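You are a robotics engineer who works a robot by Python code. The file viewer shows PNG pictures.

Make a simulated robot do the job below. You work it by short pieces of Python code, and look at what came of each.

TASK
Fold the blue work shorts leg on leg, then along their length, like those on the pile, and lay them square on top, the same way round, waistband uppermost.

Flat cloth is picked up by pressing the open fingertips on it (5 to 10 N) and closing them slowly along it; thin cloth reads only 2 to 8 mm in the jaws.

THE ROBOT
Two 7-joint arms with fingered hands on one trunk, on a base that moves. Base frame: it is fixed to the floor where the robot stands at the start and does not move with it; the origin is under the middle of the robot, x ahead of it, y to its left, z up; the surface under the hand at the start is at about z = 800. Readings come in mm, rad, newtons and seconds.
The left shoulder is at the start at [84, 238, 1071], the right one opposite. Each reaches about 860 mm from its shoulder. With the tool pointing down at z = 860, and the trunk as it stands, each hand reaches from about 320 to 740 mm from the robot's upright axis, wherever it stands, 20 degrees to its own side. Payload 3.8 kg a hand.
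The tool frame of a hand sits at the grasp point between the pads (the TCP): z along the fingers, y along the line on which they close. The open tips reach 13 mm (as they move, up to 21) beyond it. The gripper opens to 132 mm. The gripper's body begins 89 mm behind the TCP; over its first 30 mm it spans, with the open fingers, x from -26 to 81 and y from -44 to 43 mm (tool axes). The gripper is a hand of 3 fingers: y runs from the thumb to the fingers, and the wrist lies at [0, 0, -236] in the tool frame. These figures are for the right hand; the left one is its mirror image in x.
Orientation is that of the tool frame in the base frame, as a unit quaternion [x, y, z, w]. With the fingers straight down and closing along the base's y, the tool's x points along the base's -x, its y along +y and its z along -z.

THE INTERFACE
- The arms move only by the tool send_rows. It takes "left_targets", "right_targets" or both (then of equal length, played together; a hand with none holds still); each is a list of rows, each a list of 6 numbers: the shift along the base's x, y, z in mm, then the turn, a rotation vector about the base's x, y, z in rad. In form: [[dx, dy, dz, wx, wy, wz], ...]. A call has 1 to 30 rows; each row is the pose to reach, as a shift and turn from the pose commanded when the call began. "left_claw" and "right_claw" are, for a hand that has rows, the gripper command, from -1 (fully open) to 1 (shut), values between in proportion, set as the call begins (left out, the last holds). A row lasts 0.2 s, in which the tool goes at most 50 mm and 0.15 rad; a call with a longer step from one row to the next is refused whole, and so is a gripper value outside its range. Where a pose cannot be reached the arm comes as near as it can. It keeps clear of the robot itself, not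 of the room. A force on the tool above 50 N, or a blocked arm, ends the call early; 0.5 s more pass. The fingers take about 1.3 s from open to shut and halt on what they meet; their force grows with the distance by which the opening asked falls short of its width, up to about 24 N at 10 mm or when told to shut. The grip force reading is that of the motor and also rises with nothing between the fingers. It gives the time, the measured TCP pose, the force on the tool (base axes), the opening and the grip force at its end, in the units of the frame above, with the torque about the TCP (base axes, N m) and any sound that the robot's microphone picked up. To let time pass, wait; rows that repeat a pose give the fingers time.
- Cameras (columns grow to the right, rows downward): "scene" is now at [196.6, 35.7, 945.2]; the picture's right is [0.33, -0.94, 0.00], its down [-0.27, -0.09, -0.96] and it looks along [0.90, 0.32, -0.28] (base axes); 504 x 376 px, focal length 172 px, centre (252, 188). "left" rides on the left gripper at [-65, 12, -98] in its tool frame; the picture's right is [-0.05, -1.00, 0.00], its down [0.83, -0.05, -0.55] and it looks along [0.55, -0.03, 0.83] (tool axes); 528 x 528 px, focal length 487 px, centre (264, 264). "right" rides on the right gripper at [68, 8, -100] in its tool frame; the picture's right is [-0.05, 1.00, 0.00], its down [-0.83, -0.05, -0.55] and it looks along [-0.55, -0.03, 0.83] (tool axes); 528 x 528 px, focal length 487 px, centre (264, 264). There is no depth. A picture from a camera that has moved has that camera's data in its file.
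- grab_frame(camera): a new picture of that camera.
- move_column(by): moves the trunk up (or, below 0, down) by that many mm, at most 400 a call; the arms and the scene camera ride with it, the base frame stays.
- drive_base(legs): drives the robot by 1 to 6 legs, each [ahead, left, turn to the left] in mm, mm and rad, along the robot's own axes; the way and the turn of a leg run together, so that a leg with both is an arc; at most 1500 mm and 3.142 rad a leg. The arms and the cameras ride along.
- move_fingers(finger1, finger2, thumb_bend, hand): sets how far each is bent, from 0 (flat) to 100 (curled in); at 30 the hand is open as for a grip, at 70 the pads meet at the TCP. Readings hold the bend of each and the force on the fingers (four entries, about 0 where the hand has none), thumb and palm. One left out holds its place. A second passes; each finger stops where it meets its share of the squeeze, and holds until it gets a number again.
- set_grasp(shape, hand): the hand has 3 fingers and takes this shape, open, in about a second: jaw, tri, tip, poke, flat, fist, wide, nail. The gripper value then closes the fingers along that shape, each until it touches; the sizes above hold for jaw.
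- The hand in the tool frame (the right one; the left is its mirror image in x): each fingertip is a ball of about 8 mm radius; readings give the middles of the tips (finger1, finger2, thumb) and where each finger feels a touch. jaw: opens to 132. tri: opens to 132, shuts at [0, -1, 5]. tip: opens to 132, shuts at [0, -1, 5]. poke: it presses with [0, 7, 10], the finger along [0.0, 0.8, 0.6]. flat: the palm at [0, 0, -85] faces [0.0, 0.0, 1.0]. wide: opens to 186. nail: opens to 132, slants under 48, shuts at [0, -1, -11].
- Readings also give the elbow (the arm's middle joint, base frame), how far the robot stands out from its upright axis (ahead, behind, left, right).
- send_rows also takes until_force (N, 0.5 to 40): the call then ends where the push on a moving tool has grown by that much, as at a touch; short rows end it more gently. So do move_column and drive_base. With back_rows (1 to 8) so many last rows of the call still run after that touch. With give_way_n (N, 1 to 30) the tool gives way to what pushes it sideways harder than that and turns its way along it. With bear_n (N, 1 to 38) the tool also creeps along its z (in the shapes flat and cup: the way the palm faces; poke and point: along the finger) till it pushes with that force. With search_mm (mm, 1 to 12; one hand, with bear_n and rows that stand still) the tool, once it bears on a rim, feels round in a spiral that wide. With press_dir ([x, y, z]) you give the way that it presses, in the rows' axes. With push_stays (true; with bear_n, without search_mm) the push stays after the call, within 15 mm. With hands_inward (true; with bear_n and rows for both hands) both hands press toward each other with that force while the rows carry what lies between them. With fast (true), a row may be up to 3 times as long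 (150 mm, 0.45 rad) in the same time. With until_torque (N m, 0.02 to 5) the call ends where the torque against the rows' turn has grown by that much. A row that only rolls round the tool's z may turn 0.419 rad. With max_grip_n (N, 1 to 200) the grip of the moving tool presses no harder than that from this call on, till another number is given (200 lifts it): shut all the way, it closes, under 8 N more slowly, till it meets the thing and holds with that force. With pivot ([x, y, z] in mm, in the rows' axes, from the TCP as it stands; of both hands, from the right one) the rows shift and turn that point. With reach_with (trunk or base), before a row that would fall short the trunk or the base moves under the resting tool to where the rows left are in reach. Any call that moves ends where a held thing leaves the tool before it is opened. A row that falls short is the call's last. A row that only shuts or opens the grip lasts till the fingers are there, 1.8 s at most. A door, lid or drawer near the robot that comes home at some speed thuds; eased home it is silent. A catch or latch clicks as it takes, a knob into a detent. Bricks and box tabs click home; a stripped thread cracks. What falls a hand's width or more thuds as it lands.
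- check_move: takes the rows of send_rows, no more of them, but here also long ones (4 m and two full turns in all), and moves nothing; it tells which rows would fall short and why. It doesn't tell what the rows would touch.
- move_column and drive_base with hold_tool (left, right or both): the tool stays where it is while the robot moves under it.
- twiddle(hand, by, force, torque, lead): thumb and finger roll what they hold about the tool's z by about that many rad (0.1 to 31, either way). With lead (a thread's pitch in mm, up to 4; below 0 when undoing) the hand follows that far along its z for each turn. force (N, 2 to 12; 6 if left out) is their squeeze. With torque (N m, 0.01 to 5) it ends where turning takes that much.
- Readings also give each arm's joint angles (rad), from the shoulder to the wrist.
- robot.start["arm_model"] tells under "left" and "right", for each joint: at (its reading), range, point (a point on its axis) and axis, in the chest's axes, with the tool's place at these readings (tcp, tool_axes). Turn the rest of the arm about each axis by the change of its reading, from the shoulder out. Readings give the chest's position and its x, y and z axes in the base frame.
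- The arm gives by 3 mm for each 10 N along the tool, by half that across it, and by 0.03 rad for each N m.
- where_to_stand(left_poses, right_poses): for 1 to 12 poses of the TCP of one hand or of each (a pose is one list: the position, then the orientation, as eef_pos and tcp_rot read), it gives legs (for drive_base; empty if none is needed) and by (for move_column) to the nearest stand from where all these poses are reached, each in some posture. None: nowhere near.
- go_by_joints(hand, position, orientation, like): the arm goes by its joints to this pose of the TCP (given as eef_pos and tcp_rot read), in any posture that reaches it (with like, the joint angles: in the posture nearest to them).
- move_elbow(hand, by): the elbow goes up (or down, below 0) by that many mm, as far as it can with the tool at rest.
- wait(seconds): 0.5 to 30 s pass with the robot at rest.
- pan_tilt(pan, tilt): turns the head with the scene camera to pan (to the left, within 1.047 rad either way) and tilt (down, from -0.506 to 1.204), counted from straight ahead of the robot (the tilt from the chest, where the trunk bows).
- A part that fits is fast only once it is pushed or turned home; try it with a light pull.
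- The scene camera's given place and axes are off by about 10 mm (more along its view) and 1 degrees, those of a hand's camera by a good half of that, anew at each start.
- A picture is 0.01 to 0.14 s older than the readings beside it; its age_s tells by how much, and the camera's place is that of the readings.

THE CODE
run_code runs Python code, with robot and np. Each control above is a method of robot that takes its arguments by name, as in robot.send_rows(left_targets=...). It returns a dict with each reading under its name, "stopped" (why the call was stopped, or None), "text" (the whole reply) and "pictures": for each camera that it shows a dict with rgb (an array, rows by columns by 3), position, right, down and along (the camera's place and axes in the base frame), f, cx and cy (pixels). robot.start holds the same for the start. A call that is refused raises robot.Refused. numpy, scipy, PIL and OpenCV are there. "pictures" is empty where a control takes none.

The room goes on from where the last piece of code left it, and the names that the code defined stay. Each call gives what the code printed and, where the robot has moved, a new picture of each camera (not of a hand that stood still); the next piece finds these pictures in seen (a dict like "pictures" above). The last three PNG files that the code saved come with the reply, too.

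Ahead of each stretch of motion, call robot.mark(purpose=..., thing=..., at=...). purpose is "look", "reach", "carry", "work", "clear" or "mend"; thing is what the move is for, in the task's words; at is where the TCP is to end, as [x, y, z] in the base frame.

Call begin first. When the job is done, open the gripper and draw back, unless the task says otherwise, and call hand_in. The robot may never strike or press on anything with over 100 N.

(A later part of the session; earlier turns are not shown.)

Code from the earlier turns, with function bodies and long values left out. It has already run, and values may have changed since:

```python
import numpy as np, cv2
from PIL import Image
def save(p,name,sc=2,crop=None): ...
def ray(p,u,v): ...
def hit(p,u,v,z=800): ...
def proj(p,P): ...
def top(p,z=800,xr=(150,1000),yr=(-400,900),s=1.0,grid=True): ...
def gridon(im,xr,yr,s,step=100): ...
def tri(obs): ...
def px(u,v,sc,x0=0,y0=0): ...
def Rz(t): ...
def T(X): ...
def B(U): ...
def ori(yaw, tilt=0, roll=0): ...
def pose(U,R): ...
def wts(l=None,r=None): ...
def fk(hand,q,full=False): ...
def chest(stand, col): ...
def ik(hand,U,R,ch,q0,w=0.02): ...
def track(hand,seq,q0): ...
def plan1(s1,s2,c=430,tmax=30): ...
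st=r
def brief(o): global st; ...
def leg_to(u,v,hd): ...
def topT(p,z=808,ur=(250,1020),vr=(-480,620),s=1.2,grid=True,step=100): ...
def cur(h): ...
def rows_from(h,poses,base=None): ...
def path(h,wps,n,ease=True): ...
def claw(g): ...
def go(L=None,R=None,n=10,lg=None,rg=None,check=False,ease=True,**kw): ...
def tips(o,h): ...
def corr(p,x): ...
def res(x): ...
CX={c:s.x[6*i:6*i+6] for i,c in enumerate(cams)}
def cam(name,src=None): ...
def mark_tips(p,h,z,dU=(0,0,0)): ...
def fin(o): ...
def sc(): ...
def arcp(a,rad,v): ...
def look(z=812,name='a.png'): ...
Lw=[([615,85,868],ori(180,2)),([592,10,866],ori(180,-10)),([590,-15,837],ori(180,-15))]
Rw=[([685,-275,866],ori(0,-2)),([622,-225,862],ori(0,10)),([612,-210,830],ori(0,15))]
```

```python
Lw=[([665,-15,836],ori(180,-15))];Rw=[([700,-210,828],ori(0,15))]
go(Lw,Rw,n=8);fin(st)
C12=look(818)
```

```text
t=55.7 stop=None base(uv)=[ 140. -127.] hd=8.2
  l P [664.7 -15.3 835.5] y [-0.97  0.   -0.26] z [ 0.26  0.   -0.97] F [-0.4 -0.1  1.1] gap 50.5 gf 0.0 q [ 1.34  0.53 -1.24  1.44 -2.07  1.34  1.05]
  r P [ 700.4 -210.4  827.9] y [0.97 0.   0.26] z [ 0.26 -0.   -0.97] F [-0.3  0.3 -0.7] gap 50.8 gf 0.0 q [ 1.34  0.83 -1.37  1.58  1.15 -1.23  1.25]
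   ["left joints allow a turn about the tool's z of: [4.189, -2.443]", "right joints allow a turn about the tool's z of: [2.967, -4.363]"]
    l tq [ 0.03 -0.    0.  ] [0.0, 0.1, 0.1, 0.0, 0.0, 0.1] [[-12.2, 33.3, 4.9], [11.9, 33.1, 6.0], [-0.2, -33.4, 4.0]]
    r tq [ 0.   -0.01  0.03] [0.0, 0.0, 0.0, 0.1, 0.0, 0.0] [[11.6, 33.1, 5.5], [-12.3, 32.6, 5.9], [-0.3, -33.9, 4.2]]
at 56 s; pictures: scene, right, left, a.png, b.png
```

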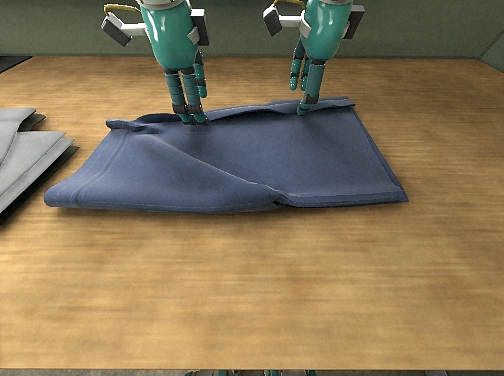

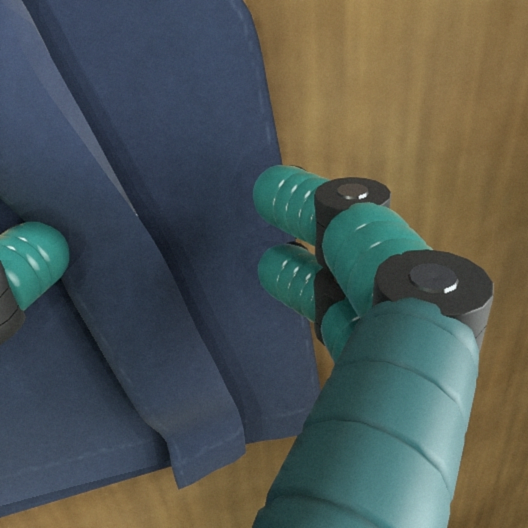

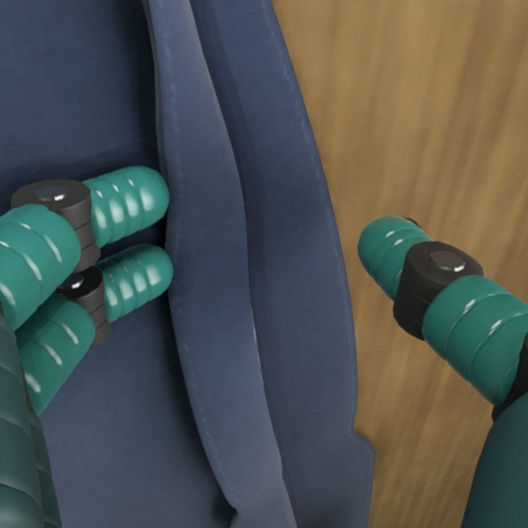

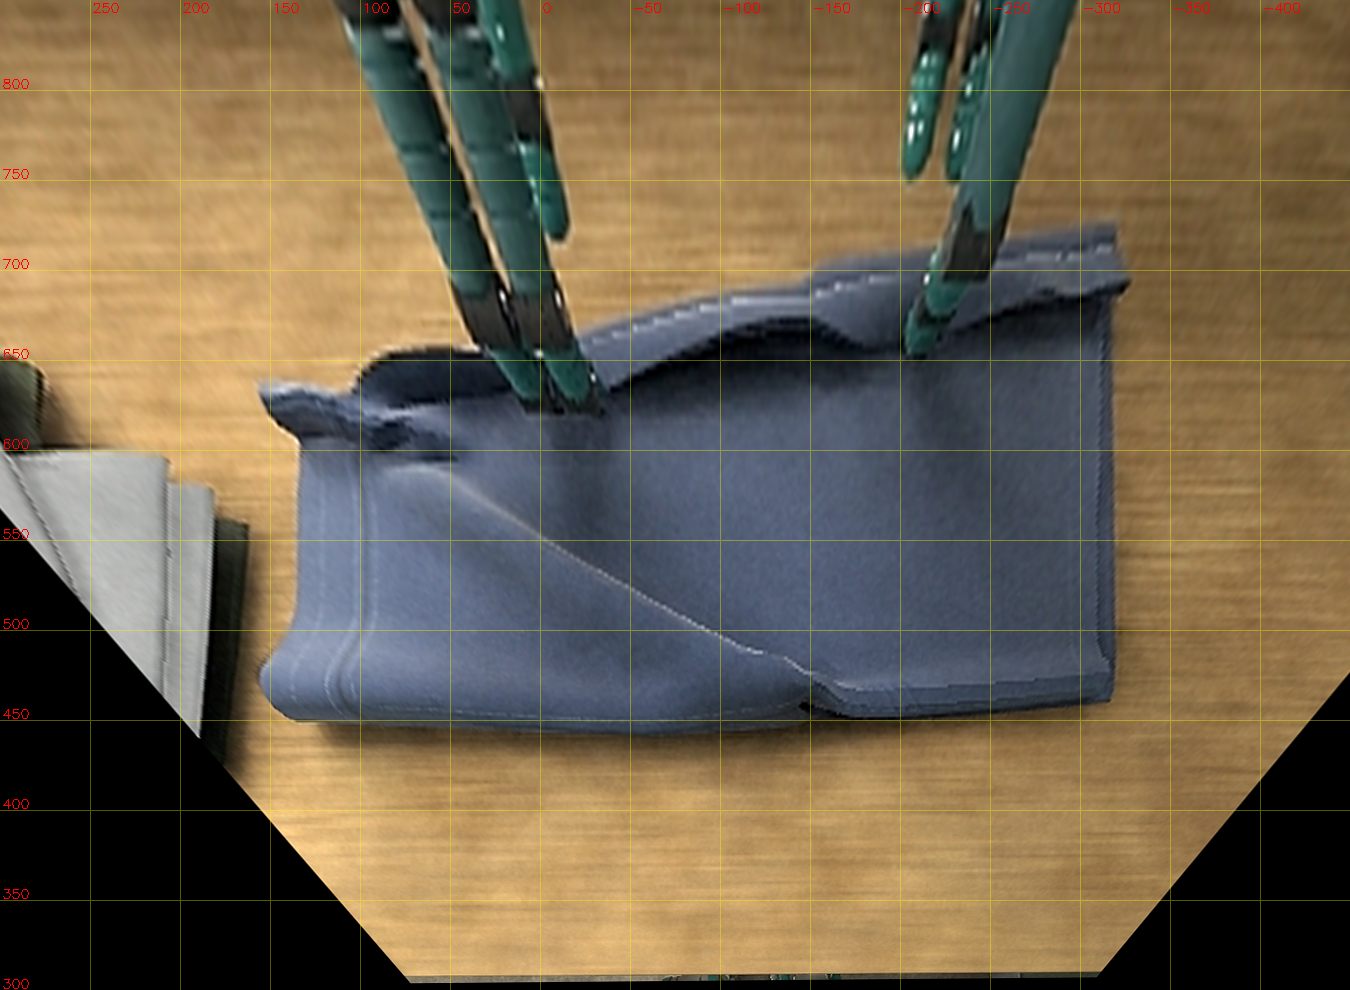

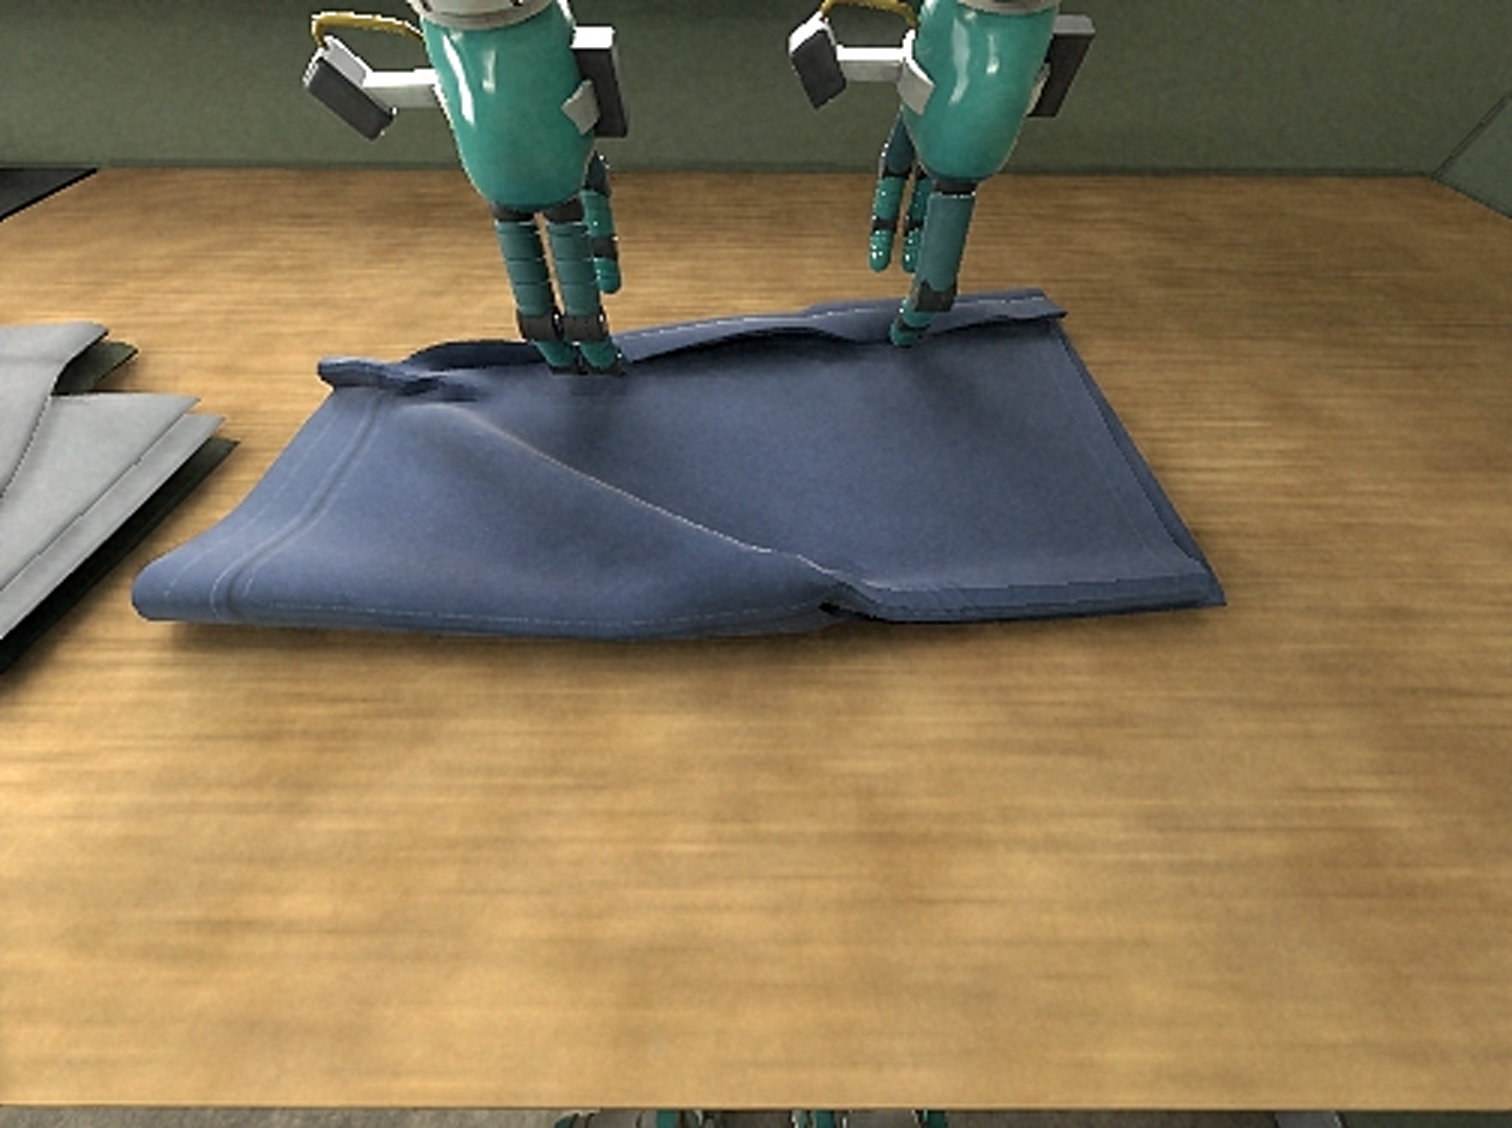

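```python
Lw=[([690,-15,838],ori(180,-15)),([712,-15,846],ori(180,-15))];Rw=[([728,-210,830],ori(0,15)),([755,-210,839],ori(0,15))]
go(Lw,Rw,n=6);fin(st)
C13=look(814)
```

```text
t=57.4 stop=None base(uv)=[ 140. -127.] hd=8.2
  l P [712.  -14.4 846.1] y [-0.97 -0.01 -0.26] z [ 0.26 -0.01 -0.97] F [-0.4 -0.1  1.1] gap 50.5 gf 0.1 q [ 1.39  0.44 -1.22  1.2  -2.02  1.3   0.9 ]
  r P [ 755.2 -210.2  838.2] y [ 0.97 -0.    0.26] z [ 0.26  0.01 -0.97] F [-0.2  0.4 -0.4] gap 50.8 gf 0.1 q [ 1.37  0.75 -1.33  1.31  1.23 -1.22  1.06]
   ["left joints allow a turn about the tool's z of: [3.84, -2.443]", "right joints allow a turn about the tool's z of: [3.142, -4.014]"]
    l tq [ 0.05 -0.    0.  ] [0.1, 0.0, 0.1, 0.0, 0.0, 0.0] [[-12.2, 33.3, 4.9], [11.9, 33.1, 6.0], [-0.2, -33.4, 4.0]]
    r tq [-0.03  0.    0.02] [0.0, 0.0, 0.1, 0.0, 0.1, 0.0] [[11.6, 33.1, 5.5], [-12.3, 32.6, 5.9], [-0.3, -33.9, 4.2]]
at 58 s; pictures: scene, right, left, a.png, b.png
```

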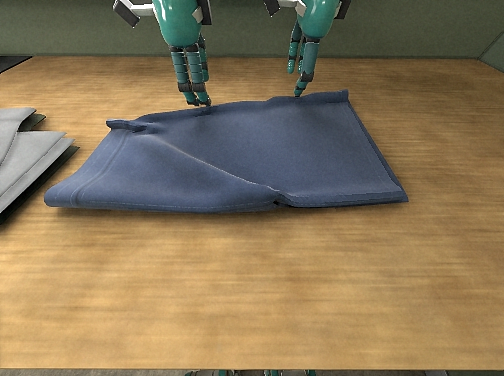

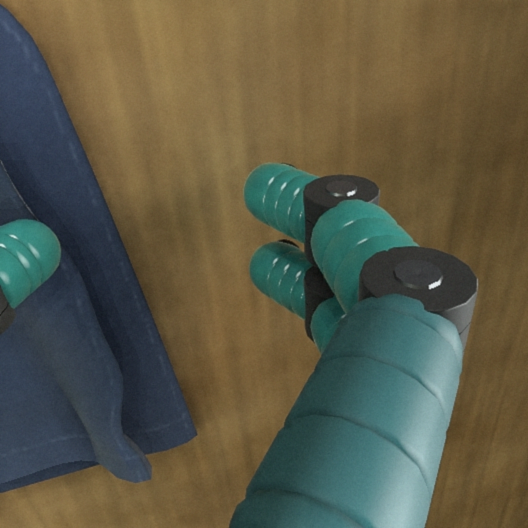

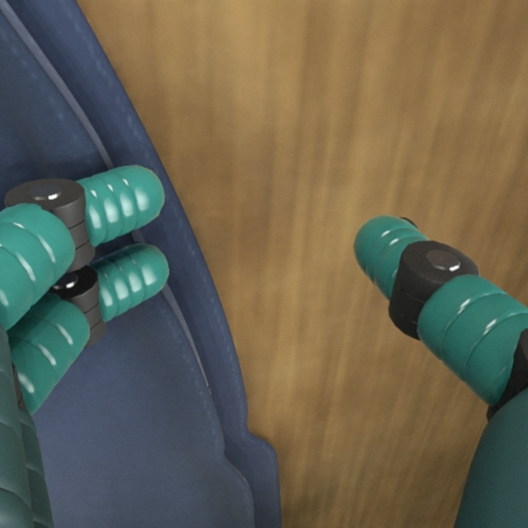

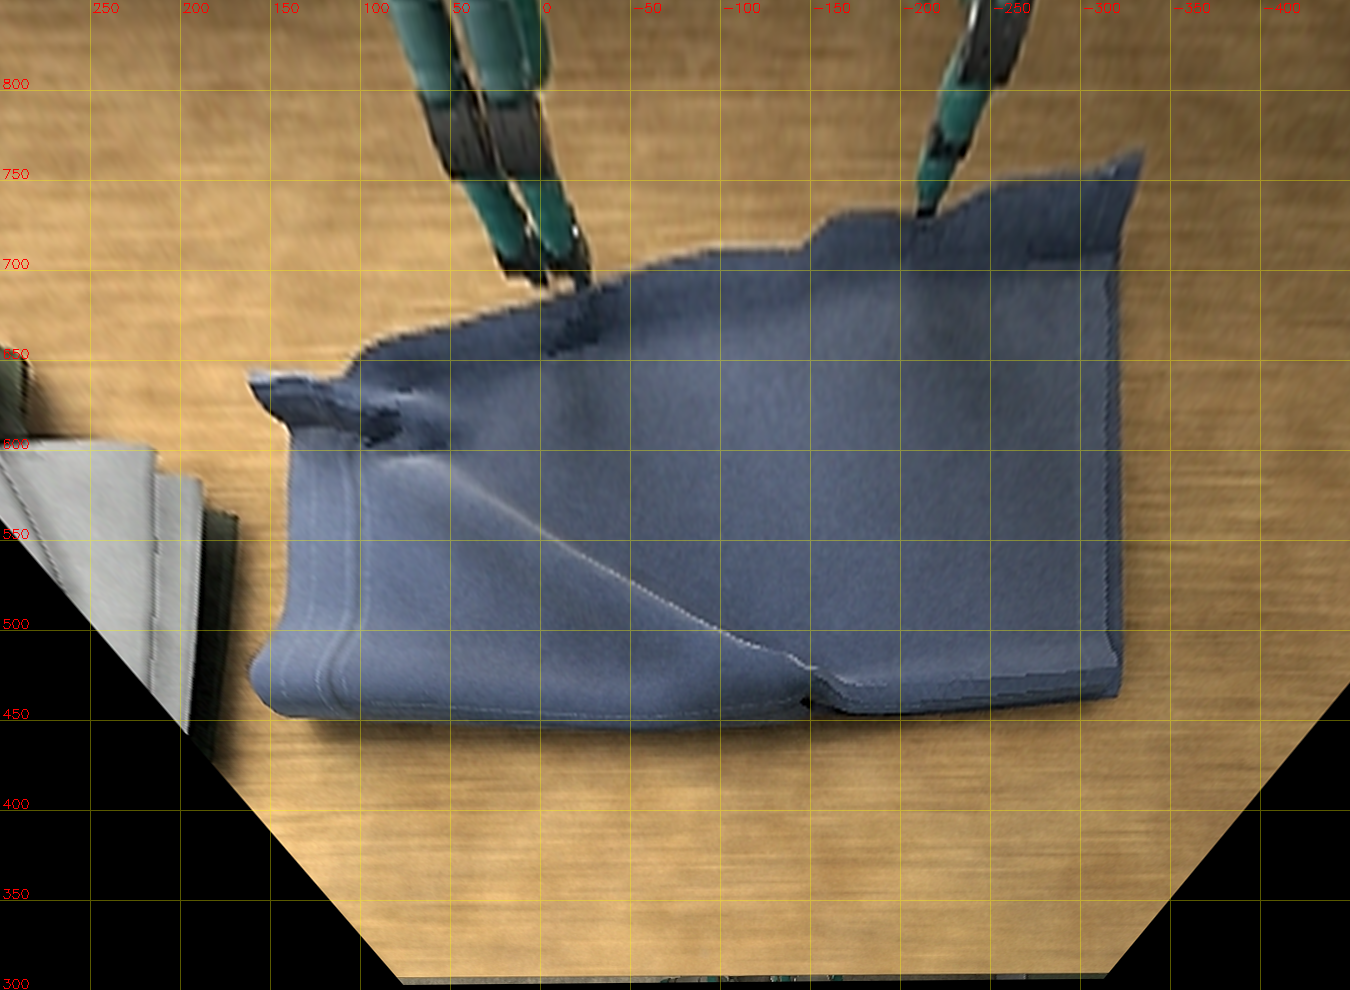

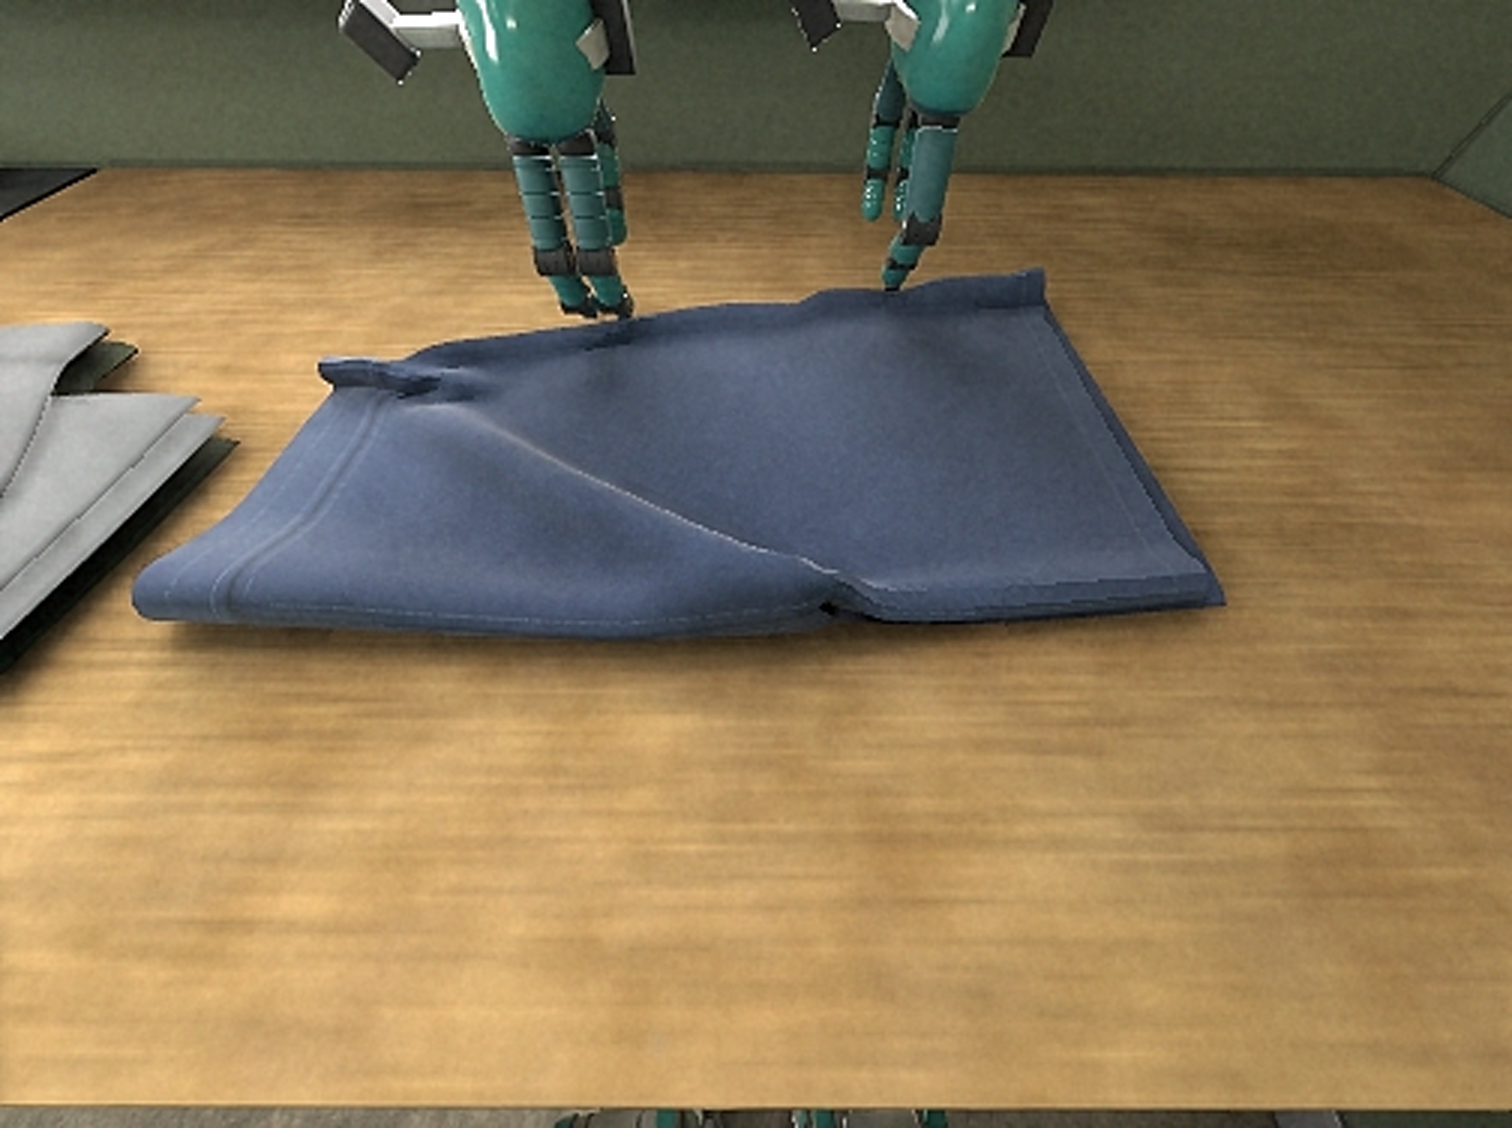

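```python
robot.mark(purpose="work",thing="blue work shorts: smooth the waistband and hem corners",at=list(map(float,B([785,-292,832]))))
Lw=[([690,25,874],ori(180,-15)),([615,105,872],ori(180,-15)),([608,118,836],ori(180,-15))];Rw=[([745,-235,864],ori(0,15)),([712,-283,860],ori(0,15)),([708,-294,827],ori(0,15))]
go(Lw,Rw,n=9);fin(st)
```

```text
Traceback (most recent call last):
  File "code35", line 4, in <module>
    go(Lw,Rw,n=9);fin(st)
    ~~^^^^^^^^^^^
  File "code13", line 25, in go
    return brief(robot.send_rows(**a,**kw))
                 ~~~~~~~~~~~~~~~^^^^^^^^^^
Refused: row 5 steps farther than a row can; nothing moved
at 58 s; pictures: scene
```

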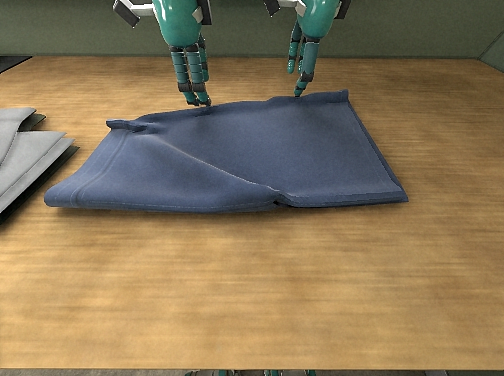

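```python
go(Lw,Rw,n=12);fin(st)
```

```text
t=60.3 stop=None base(uv)=[ 140. -127.] hd=8.2
  l P [608.  117.7 836.3] y [-0.97  0.   -0.26] z [ 0.26  0.   -0.97] F [-0.4 -0.1  1.3] gap 50.5 gf 0.0 q [ 1.18  0.93 -1.19  1.79 -2.05  1.29  0.98]
  r P [ 708.7 -295.   827.7] y [0.97 0.   0.26] z [ 0.26 -0.   -0.97] F [-0.3  0.3 -0.4] gap 50.8 gf 0.0 q [ 1.26  1.03 -1.34  1.63  1.18 -1.16  1.12]
   ["left joints allow a turn about the tool's z of: [4.189, -2.618]", "right joints allow a turn about the tool's z of: [3.316, -4.189]"]
    l tq [0.04 0.01 0.  ] [0.0, 0.0, 0.0, 0.0, 0.0, 0.0] [[-12.2, 33.3, 4.9], [11.9, 33.1, 6.0], [-0.2, -33.4, 4.0]]
    r tq [ 0.01 -0.    0.03] [0.0, 0.0, 0.1, 0.0, 0.0, 0.1] [[11.6, 33.1, 5.5], [-12.3, 32.6, 5.9], [-0.3, -33.9, 4.2]]
at 60 s; pictures: scene, right, left
```

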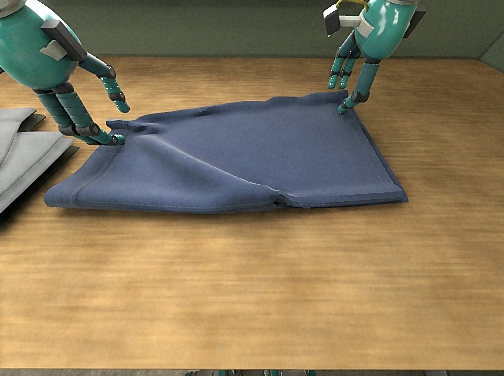

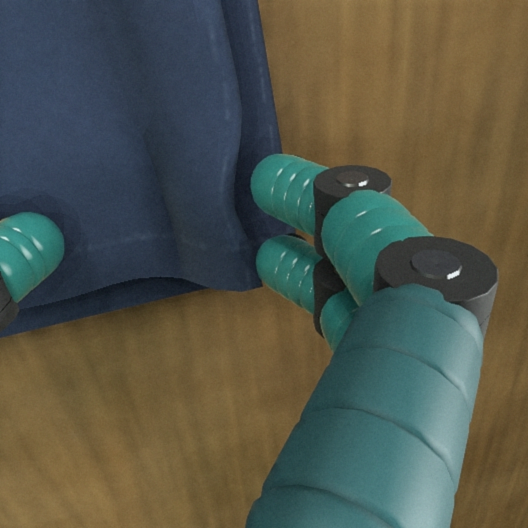

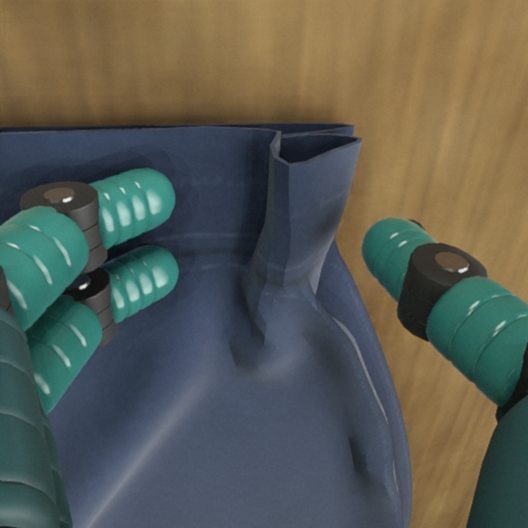

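```python
Lw=[([640,118,835],ori(180,-15)),([672,118,835],ori(180,-15)),([692,118,850],ori(180,-15))];Rw=[([740,-294,826],ori(0,15)),([775,-294,826],ori(0,15)),([797,-294,842],ori(0,15))]
go(Lw,Rw,n=10);fin(st)
C14=look(814)
```

```text
t=62.6 stop=None base(uv)=[ 140. -127.] hd=8.2
  l P [692.  118.7 849.5] y [-0.97  0.   -0.26] z [ 0.26  0.   -0.97] F [-0.5 -0.1  1. ] gap 50.8 gf 0.0 q [ 1.28  0.76 -1.17  1.4  -1.96  1.27  0.76]
  r P [ 796.3 -293.   841.4] y [0.97 0.   0.26] z [ 0.26  0.   -0.97] F [-0.5  0.3 -0.6] gap 50.8 gf 0.1 q [ 1.34  0.85 -1.31  1.17  1.32 -1.15  0.81]
   ["left joints allow a turn about the tool's z of: [3.84, -2.793]", "right joints allow a turn about the tool's z of: [2.269, -3.84]"]
    l tq [ 0.04 -0.04 -0.01] [0.0, 0.0, 0.0, 0.1, 0.0, 0.0] [[-12.2, 33.3, 4.9], [11.9, 33.1, 6.0], [-0.2, -33.4, 4.0]]
    r tq [ 0.   -0.04  0.02] [0.0, 0.0, 0.0, 0.0, 0.0, 0.0] [[11.6, 33.1, 5.5], [-12.3, 32.6, 5.9], [-0.3, -33.9, 4.2]]
at 63 s; pictures: scene, right, left, a.png, b.png
```

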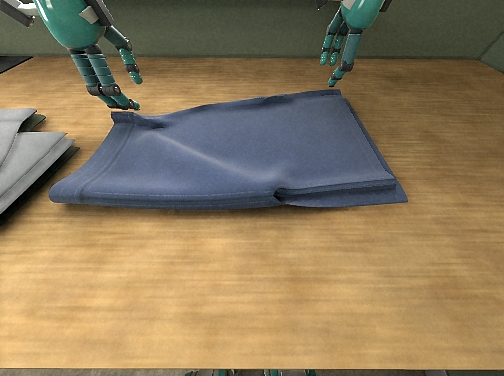

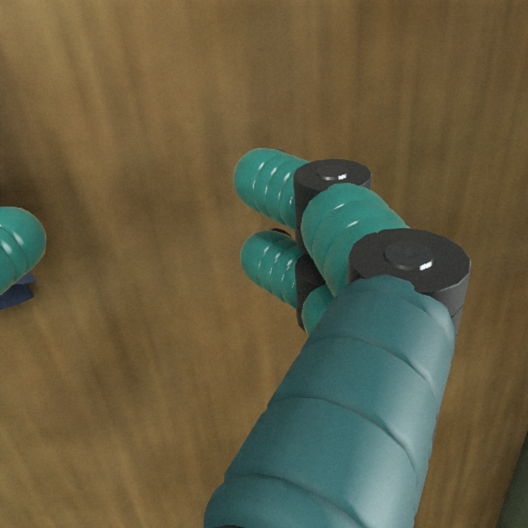

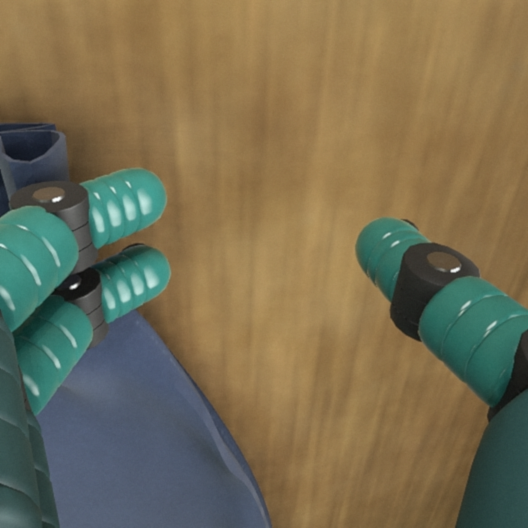

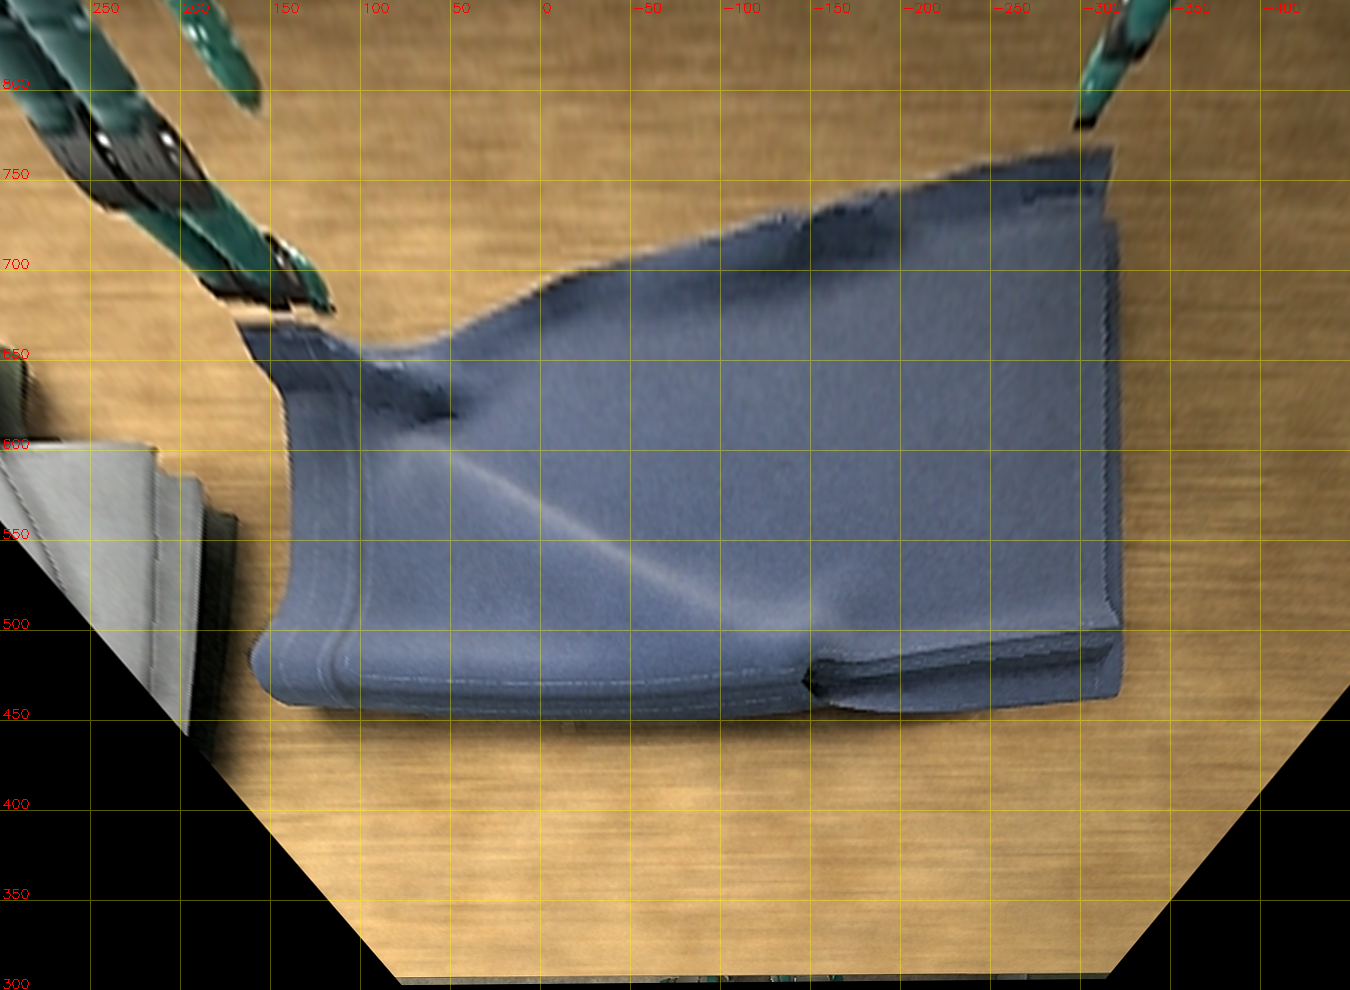

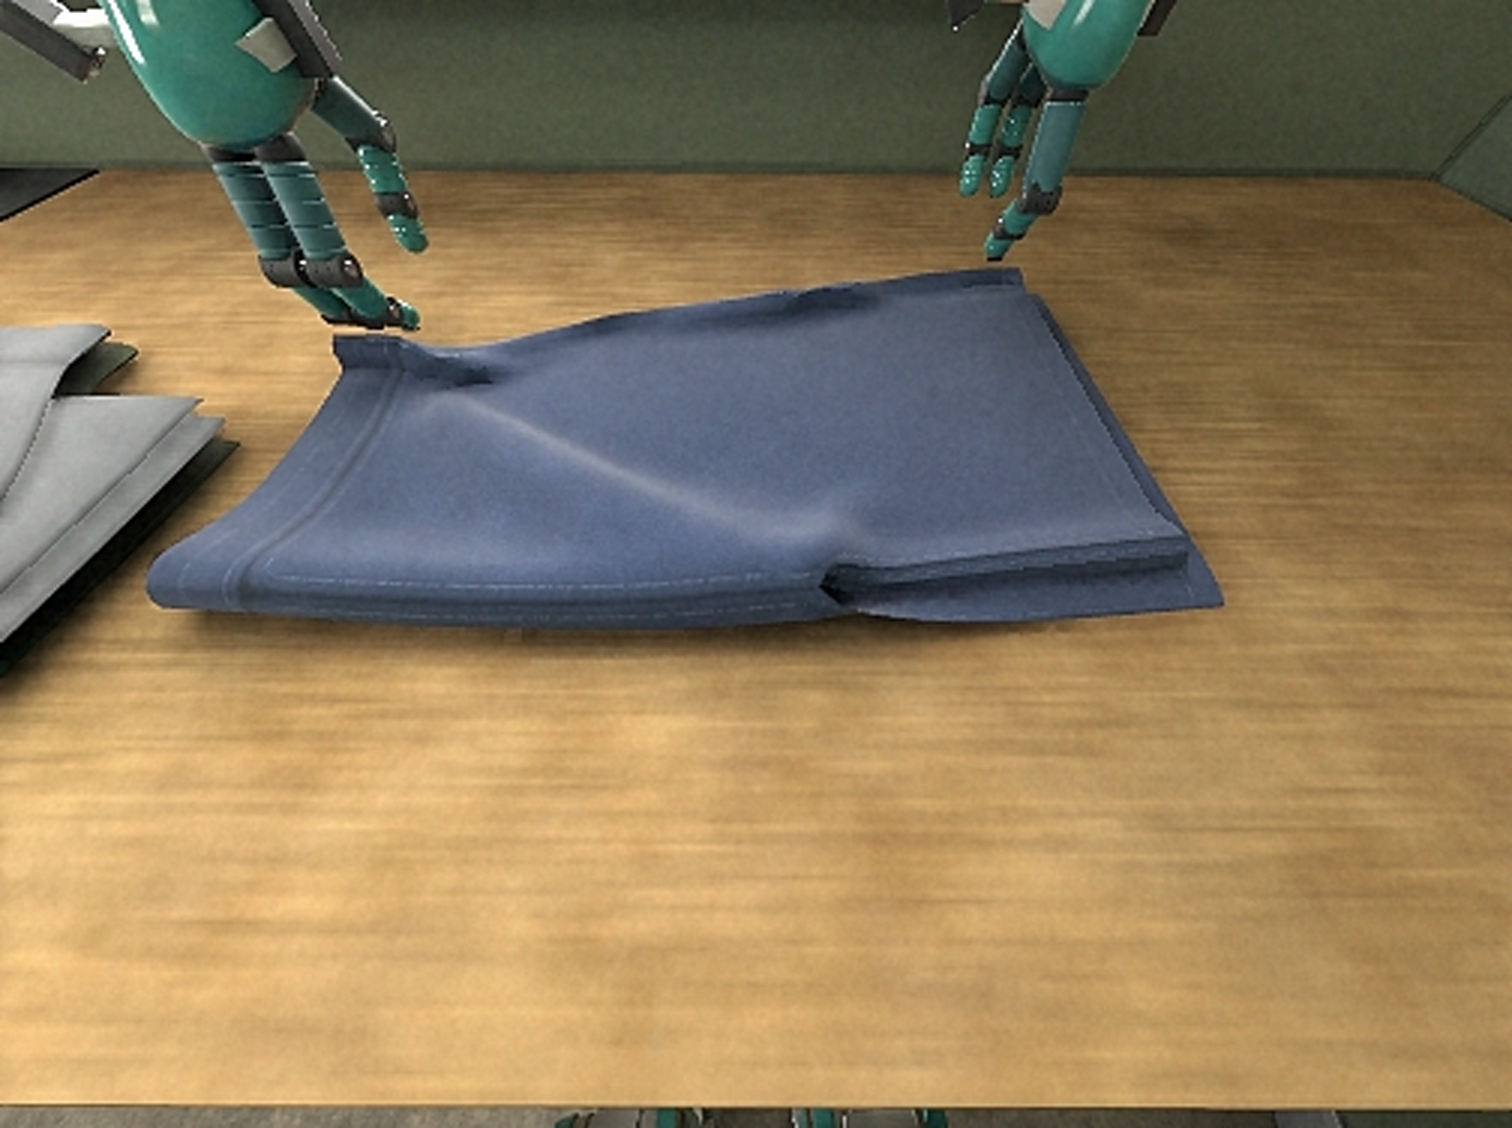

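```python
robot.mark(purpose="look",thing="pile of folded shorts",at=list(map(float,B([796,-293,841]))))
brief(robot.pan_tilt(pan=0.75,tilt=0.7))
C15r=robot.grab_frame(camera='scene')['pictures']['scene'];C15r['cam']='scene';C15=corr(C15r,CX['scene'])
save(C15,'b.png',6,(60,90,300,260));Image.fromarray(topT(C15,z=830,ur=(300,750),vr=(100,580),s=2.4,step=50)).save('a.png')
```

```text
t=64.2 stop=None base(uv)=[ 140. -127.] hd=8.2
  l P [692.  118.6 849.6] y [-0.97  0.   -0.26] z [ 0.26  0.   -0.97] F [-0.5  0.   1. ] gap 50.8 gf 0.2 q [ 1.28  0.77 -1.17  1.4  -1.96  1.27  0.76]
  r P [ 796.3 -293.1  841.4] y [0.97 0.   0.26] z [ 0.26  0.   -0.97] F [-0.3  0.5 -0.7] gap 50.8 gf 0.1 q [ 1.34  0.85 -1.31  1.17  1.32 -1.15  0.81]
at 64 s; pictures: scene, b.png, a.png
```

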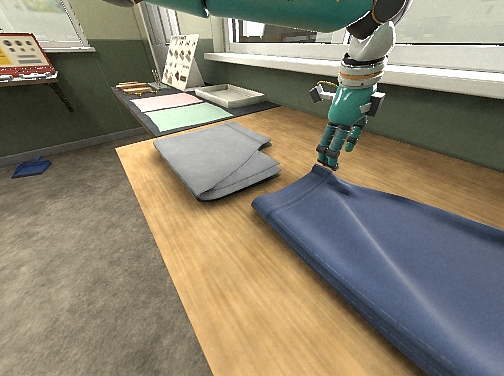

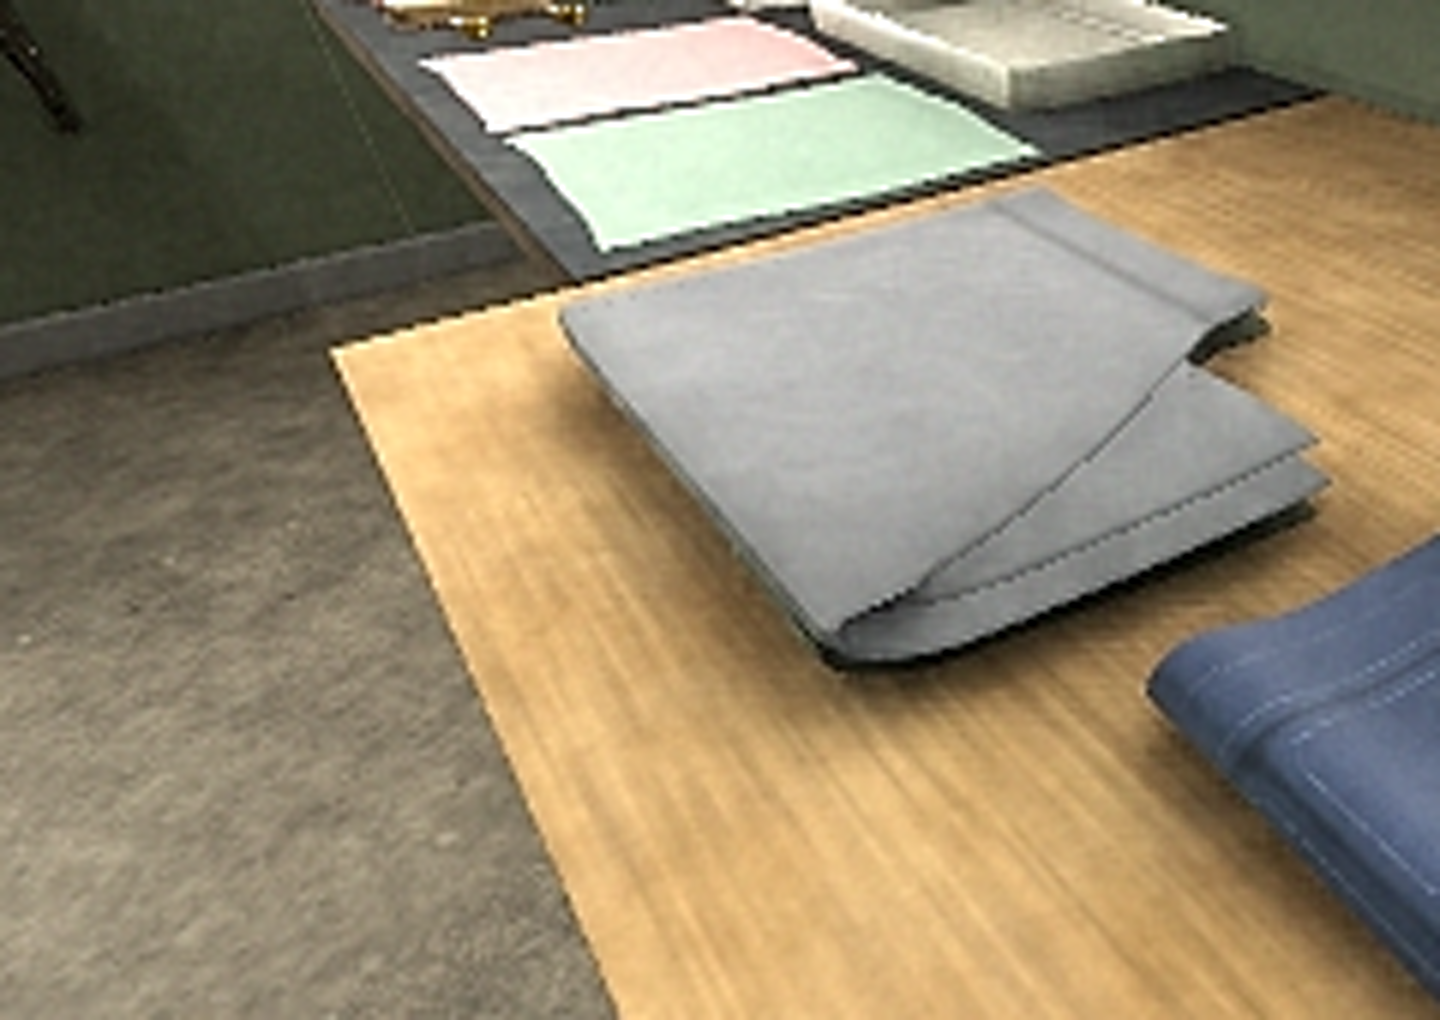

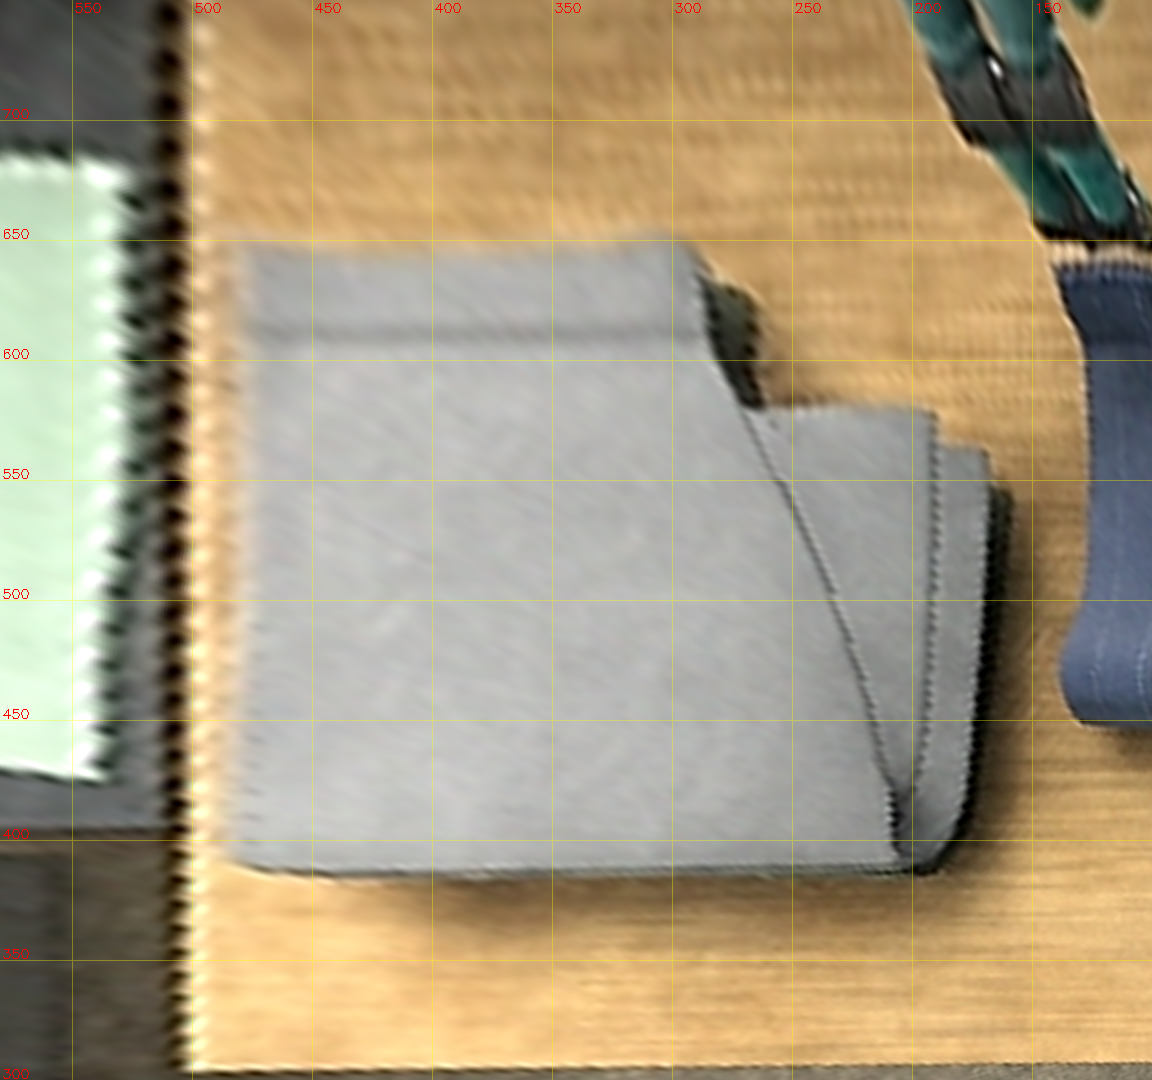

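```python
vf=-122
Lw=[([610,30,895],ori(215,-8)),([492,vf+5,880],ori(268,0)),];Rw=[([750,-225,890],ori(38,8)),([674,vf-3,875],ori(88,2))]
go(Lw,Rw,n=16,check=True)
go(Lw+[([488,vf,820],ori(270,1))],Rw+[([672,vf,815],ori(90,2))],n=24,check=True)
s2=chest((140,-127,8.2),105)
track('left',[('a',[610,30,895],ori(215),s2),('p',[488,vf,820],ori(270),s2),('up',[488,vf,1000],ori(270),s2),('up',[500,vf,1110],ori(265),s2),('r',[540,-50,1120],ori(225,-10),s2),('r',[580,-30,1120],ori(180,-25),s2)],st['left_joint angles'])
track('right',[('a',[750,-225,890],ori(38),s2),('p',[672,vf,820],ori(90),s2),('up',[672,vf,1000],ori(90),s2),('up',[684,-138,1110],ori(85),s2),('r',[670,-180,1120],ori(45,10),s2),('r',[580,-214,1120],ori(0,25),s2)],st['right_joint angles'])
```

```text
every row is in reach
left fingertips at the last pose, as now bent (base frame): [[498.0, 64.0, 875.0], [520.0, 73.0, 875.0], [483.0, 130.0, 876.0]]
right fingertips at the last pose, as now bent (base frame): [[641.0, 194.0, 872.0], [663.0, 203.0, 872.0], [678.0, 137.0, 870.0]]
every row is in reach
left fingertips at the last pose, as now bent (base frame): [[498.0, 58.0, 816.0], [519.0, 68.0, 816.0], [480.0, 124.0, 816.0]]
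right fingertips at the last pose, as now bent (base frame): [[637.0, 195.0, 812.0], [659.0, 205.0, 812.0], [676.0, 139.0, 810.0]]
left a [ 1.36  0.67 -1.13  1.53 -1.77  1.6   1.57] 0 0 elbow [ 416.  257. 1130.]
left p [ 1.14  0.3  -1.13  1.73 -2.1   1.73  2.95] 0 0 elbow [ 405.  163. 1024.]
left up [ 1.41  0.32 -0.86  1.78 -1.76  1.99  2.98] 10 4 elbow [ 445.  152. 1115.]
left up [ 1.8   0.47 -0.96  1.69 -1.39  1.87  2.98] 0 0 elbow [ 451.  158. 1252.]
left r [ 1.79  0.6  -0.99  1.73 -1.5   1.95  2.16] 0 0 elbow [ 440.  197. 1263.]
left r [ 1.73  0.77 -1.    1.95 -1.74  1.73  1.37] 0 0 elbow [ 419.  253. 1259.]
right a [ 1.47  0.69 -1.28  1.03  1.53 -1.46  0.12] 0 0 elbow [ 519. -412. 1161.]
right p [ 1.42  0.53 -1.37  1.21  1.44 -1.35 -0.46] 0 0 elbow [ 518. -369. 1125.]
right up [ 1.67  0.65 -1.25  1.32  1.63 -1.62 -0.42] 0 0 elbow [ 524. -381. 1220.]
right up [ 1.83  0.68 -1.18  1.18  1.72 -1.79 -0.43] 0 0 elbow [ 516. -375. 1277.]
right r [ 1.77  0.95 -1.13  1.53  1.73 -1.64  0.36] 0 0 elbow [ 498. -461. 1278.]
right r [ 1.78  1.13 -1.1   2.18  1.53 -1.68  1.58] 0 0 elbow [ 471. -510. 1294.]
at 64 s; pictures: scene
```

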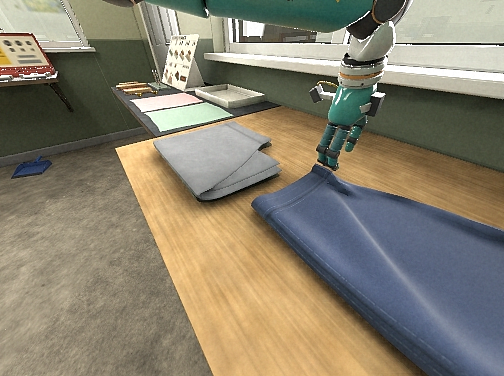

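```python
def pair(mid,ang,z,tl=0,half=92):
    # ang: turn of the piece from the pickup (deg, negative = clockwise)
    d=np.array([np.cos(np.radians(ang)),np.sin(np.radians(ang))])
    return (list(np.array(mid)-half*d)+[z],ori(270+ang,-tl)),(list(np.array(mid)+half*d)+[z],ori(90+ang,tl))
seq=[pair((580,vf),0,817),pair((580,vf),0,900),pair((580,vf),0,980),pair((580,vf),-3,1050),pair((580,vf),-10,1110),pair((580,vf),-45,1125,10),pair((580,vf),-90,1125,25)]
Ls=Lw+[s[0] for s in seq];Rs=Rw+[s[1] for s in seq]
print(robot.check_move(left_targets=rows_from('left',Ls),right_targets=rows_from('right',Rs))['text'])
```

```text
every row is in reach
left fingertips at the last pose, as now bent (base frame): [[509.0, 214.0, 1107.0], [520.0, 192.0, 1107.0], [569.0, 228.0, 1136.0]]
right fingertips at the last pose, as now bent (base frame): [[641.0, 72.0, 1135.0], [651.0, 50.0, 1135.0], [590.0, 36.0, 1107.0]]
at 64 s; pictures: scene
```

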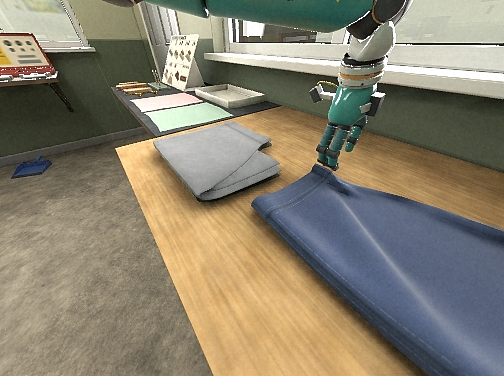

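```python
robot.mark(purpose="reach",thing="blue work shorts, at the line of the second fold",at=list(map(float,B([672,vf,815]))))
brief(robot.pan_tilt(pan=-0.14,tilt=0.95))
Lw=[([610,30,895],ori(222,-8)),([488,vf,868],ori(270,1)),];Rw=[([750,-225,890],ori(42,8)),([672,vf,862],ori(90,2))]
go(Lw,Rw,n=16,lg=62,rg=62);fin(st)
save(mark_tips(cam('right',robot.grab_frame(camera='right')['pictures']),'right',814),'a.png',1.5);save(mark_tips(cam('left',robot.grab_frame(camera='left')['pictures']),'left',816),'b.png',1.5)
```

```text
t=65.8 stop=None base(uv)=[ 140. -127.] hd=8.2
  l P [692.  118.5 849.6] y [-0.97  0.   -0.26] z [ 0.26  0.   -0.97] F [-0.6 -0.1  1.1] gap 50.8 gf 0.1 q [ 1.28  0.77 -1.17  1.4  -1.96  1.27  0.76]
  r P [ 796.3 -293.   841.4] y [0.97 0.   0.26] z [ 0.26  0.   -0.97] F [-0.4  0.3 -0.5] gap 50.8 gf 0.0 q [ 1.34  0.85 -1.31  1.17  1.32 -1.15  0.81]
t=69.4 stop=None base(uv)=[ 140. -127.] hd=8.2
  l P [ 487.9 -122.2  868.8] y [ 0.01 -1.    0.01] z [ 0.   -0.01 -1.  ] F [-0.8 -2.  -0.2] gap 61.4 gf 0.1 q [ 1.24  0.32 -1.09  1.79 -1.99  1.77  3.01]
  r P [ 672.3 -122.   863.1] y [0.   1.   0.04] z [ 0.01  0.04 -1.  ] F [ 0.4  0.1 -0.1] gap 61.4 gf 0.0 q [ 1.48  0.62 -1.35  1.31  1.5  -1.37 -0.42]
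   ["left joints allow a turn about the tool's z of: [6.109, 0.0]", "right joints allow a turn about the tool's z of: [3.491, -2.443]"]
    l tq [ 0.38 -0.12 -0.01] [0.1, 0.0, 0.1, 0.1, 0.0, 0.0] [[-11.8, 38.4, 5.1], [12.7, 39.1, 4.8], [0.2, -40.3, 5.2]]
    r tq [-0.01  0.07  0.  ] [0.0, 0.0, 0.1, 0.1, 0.0, 0.0] [[12.0, 38.9, 5.3], [-11.8, 38.1, 5.1], [0.0, -40.0, 4.0]]
at 69 s; pictures: scene, right, left, a.png, b.png
```

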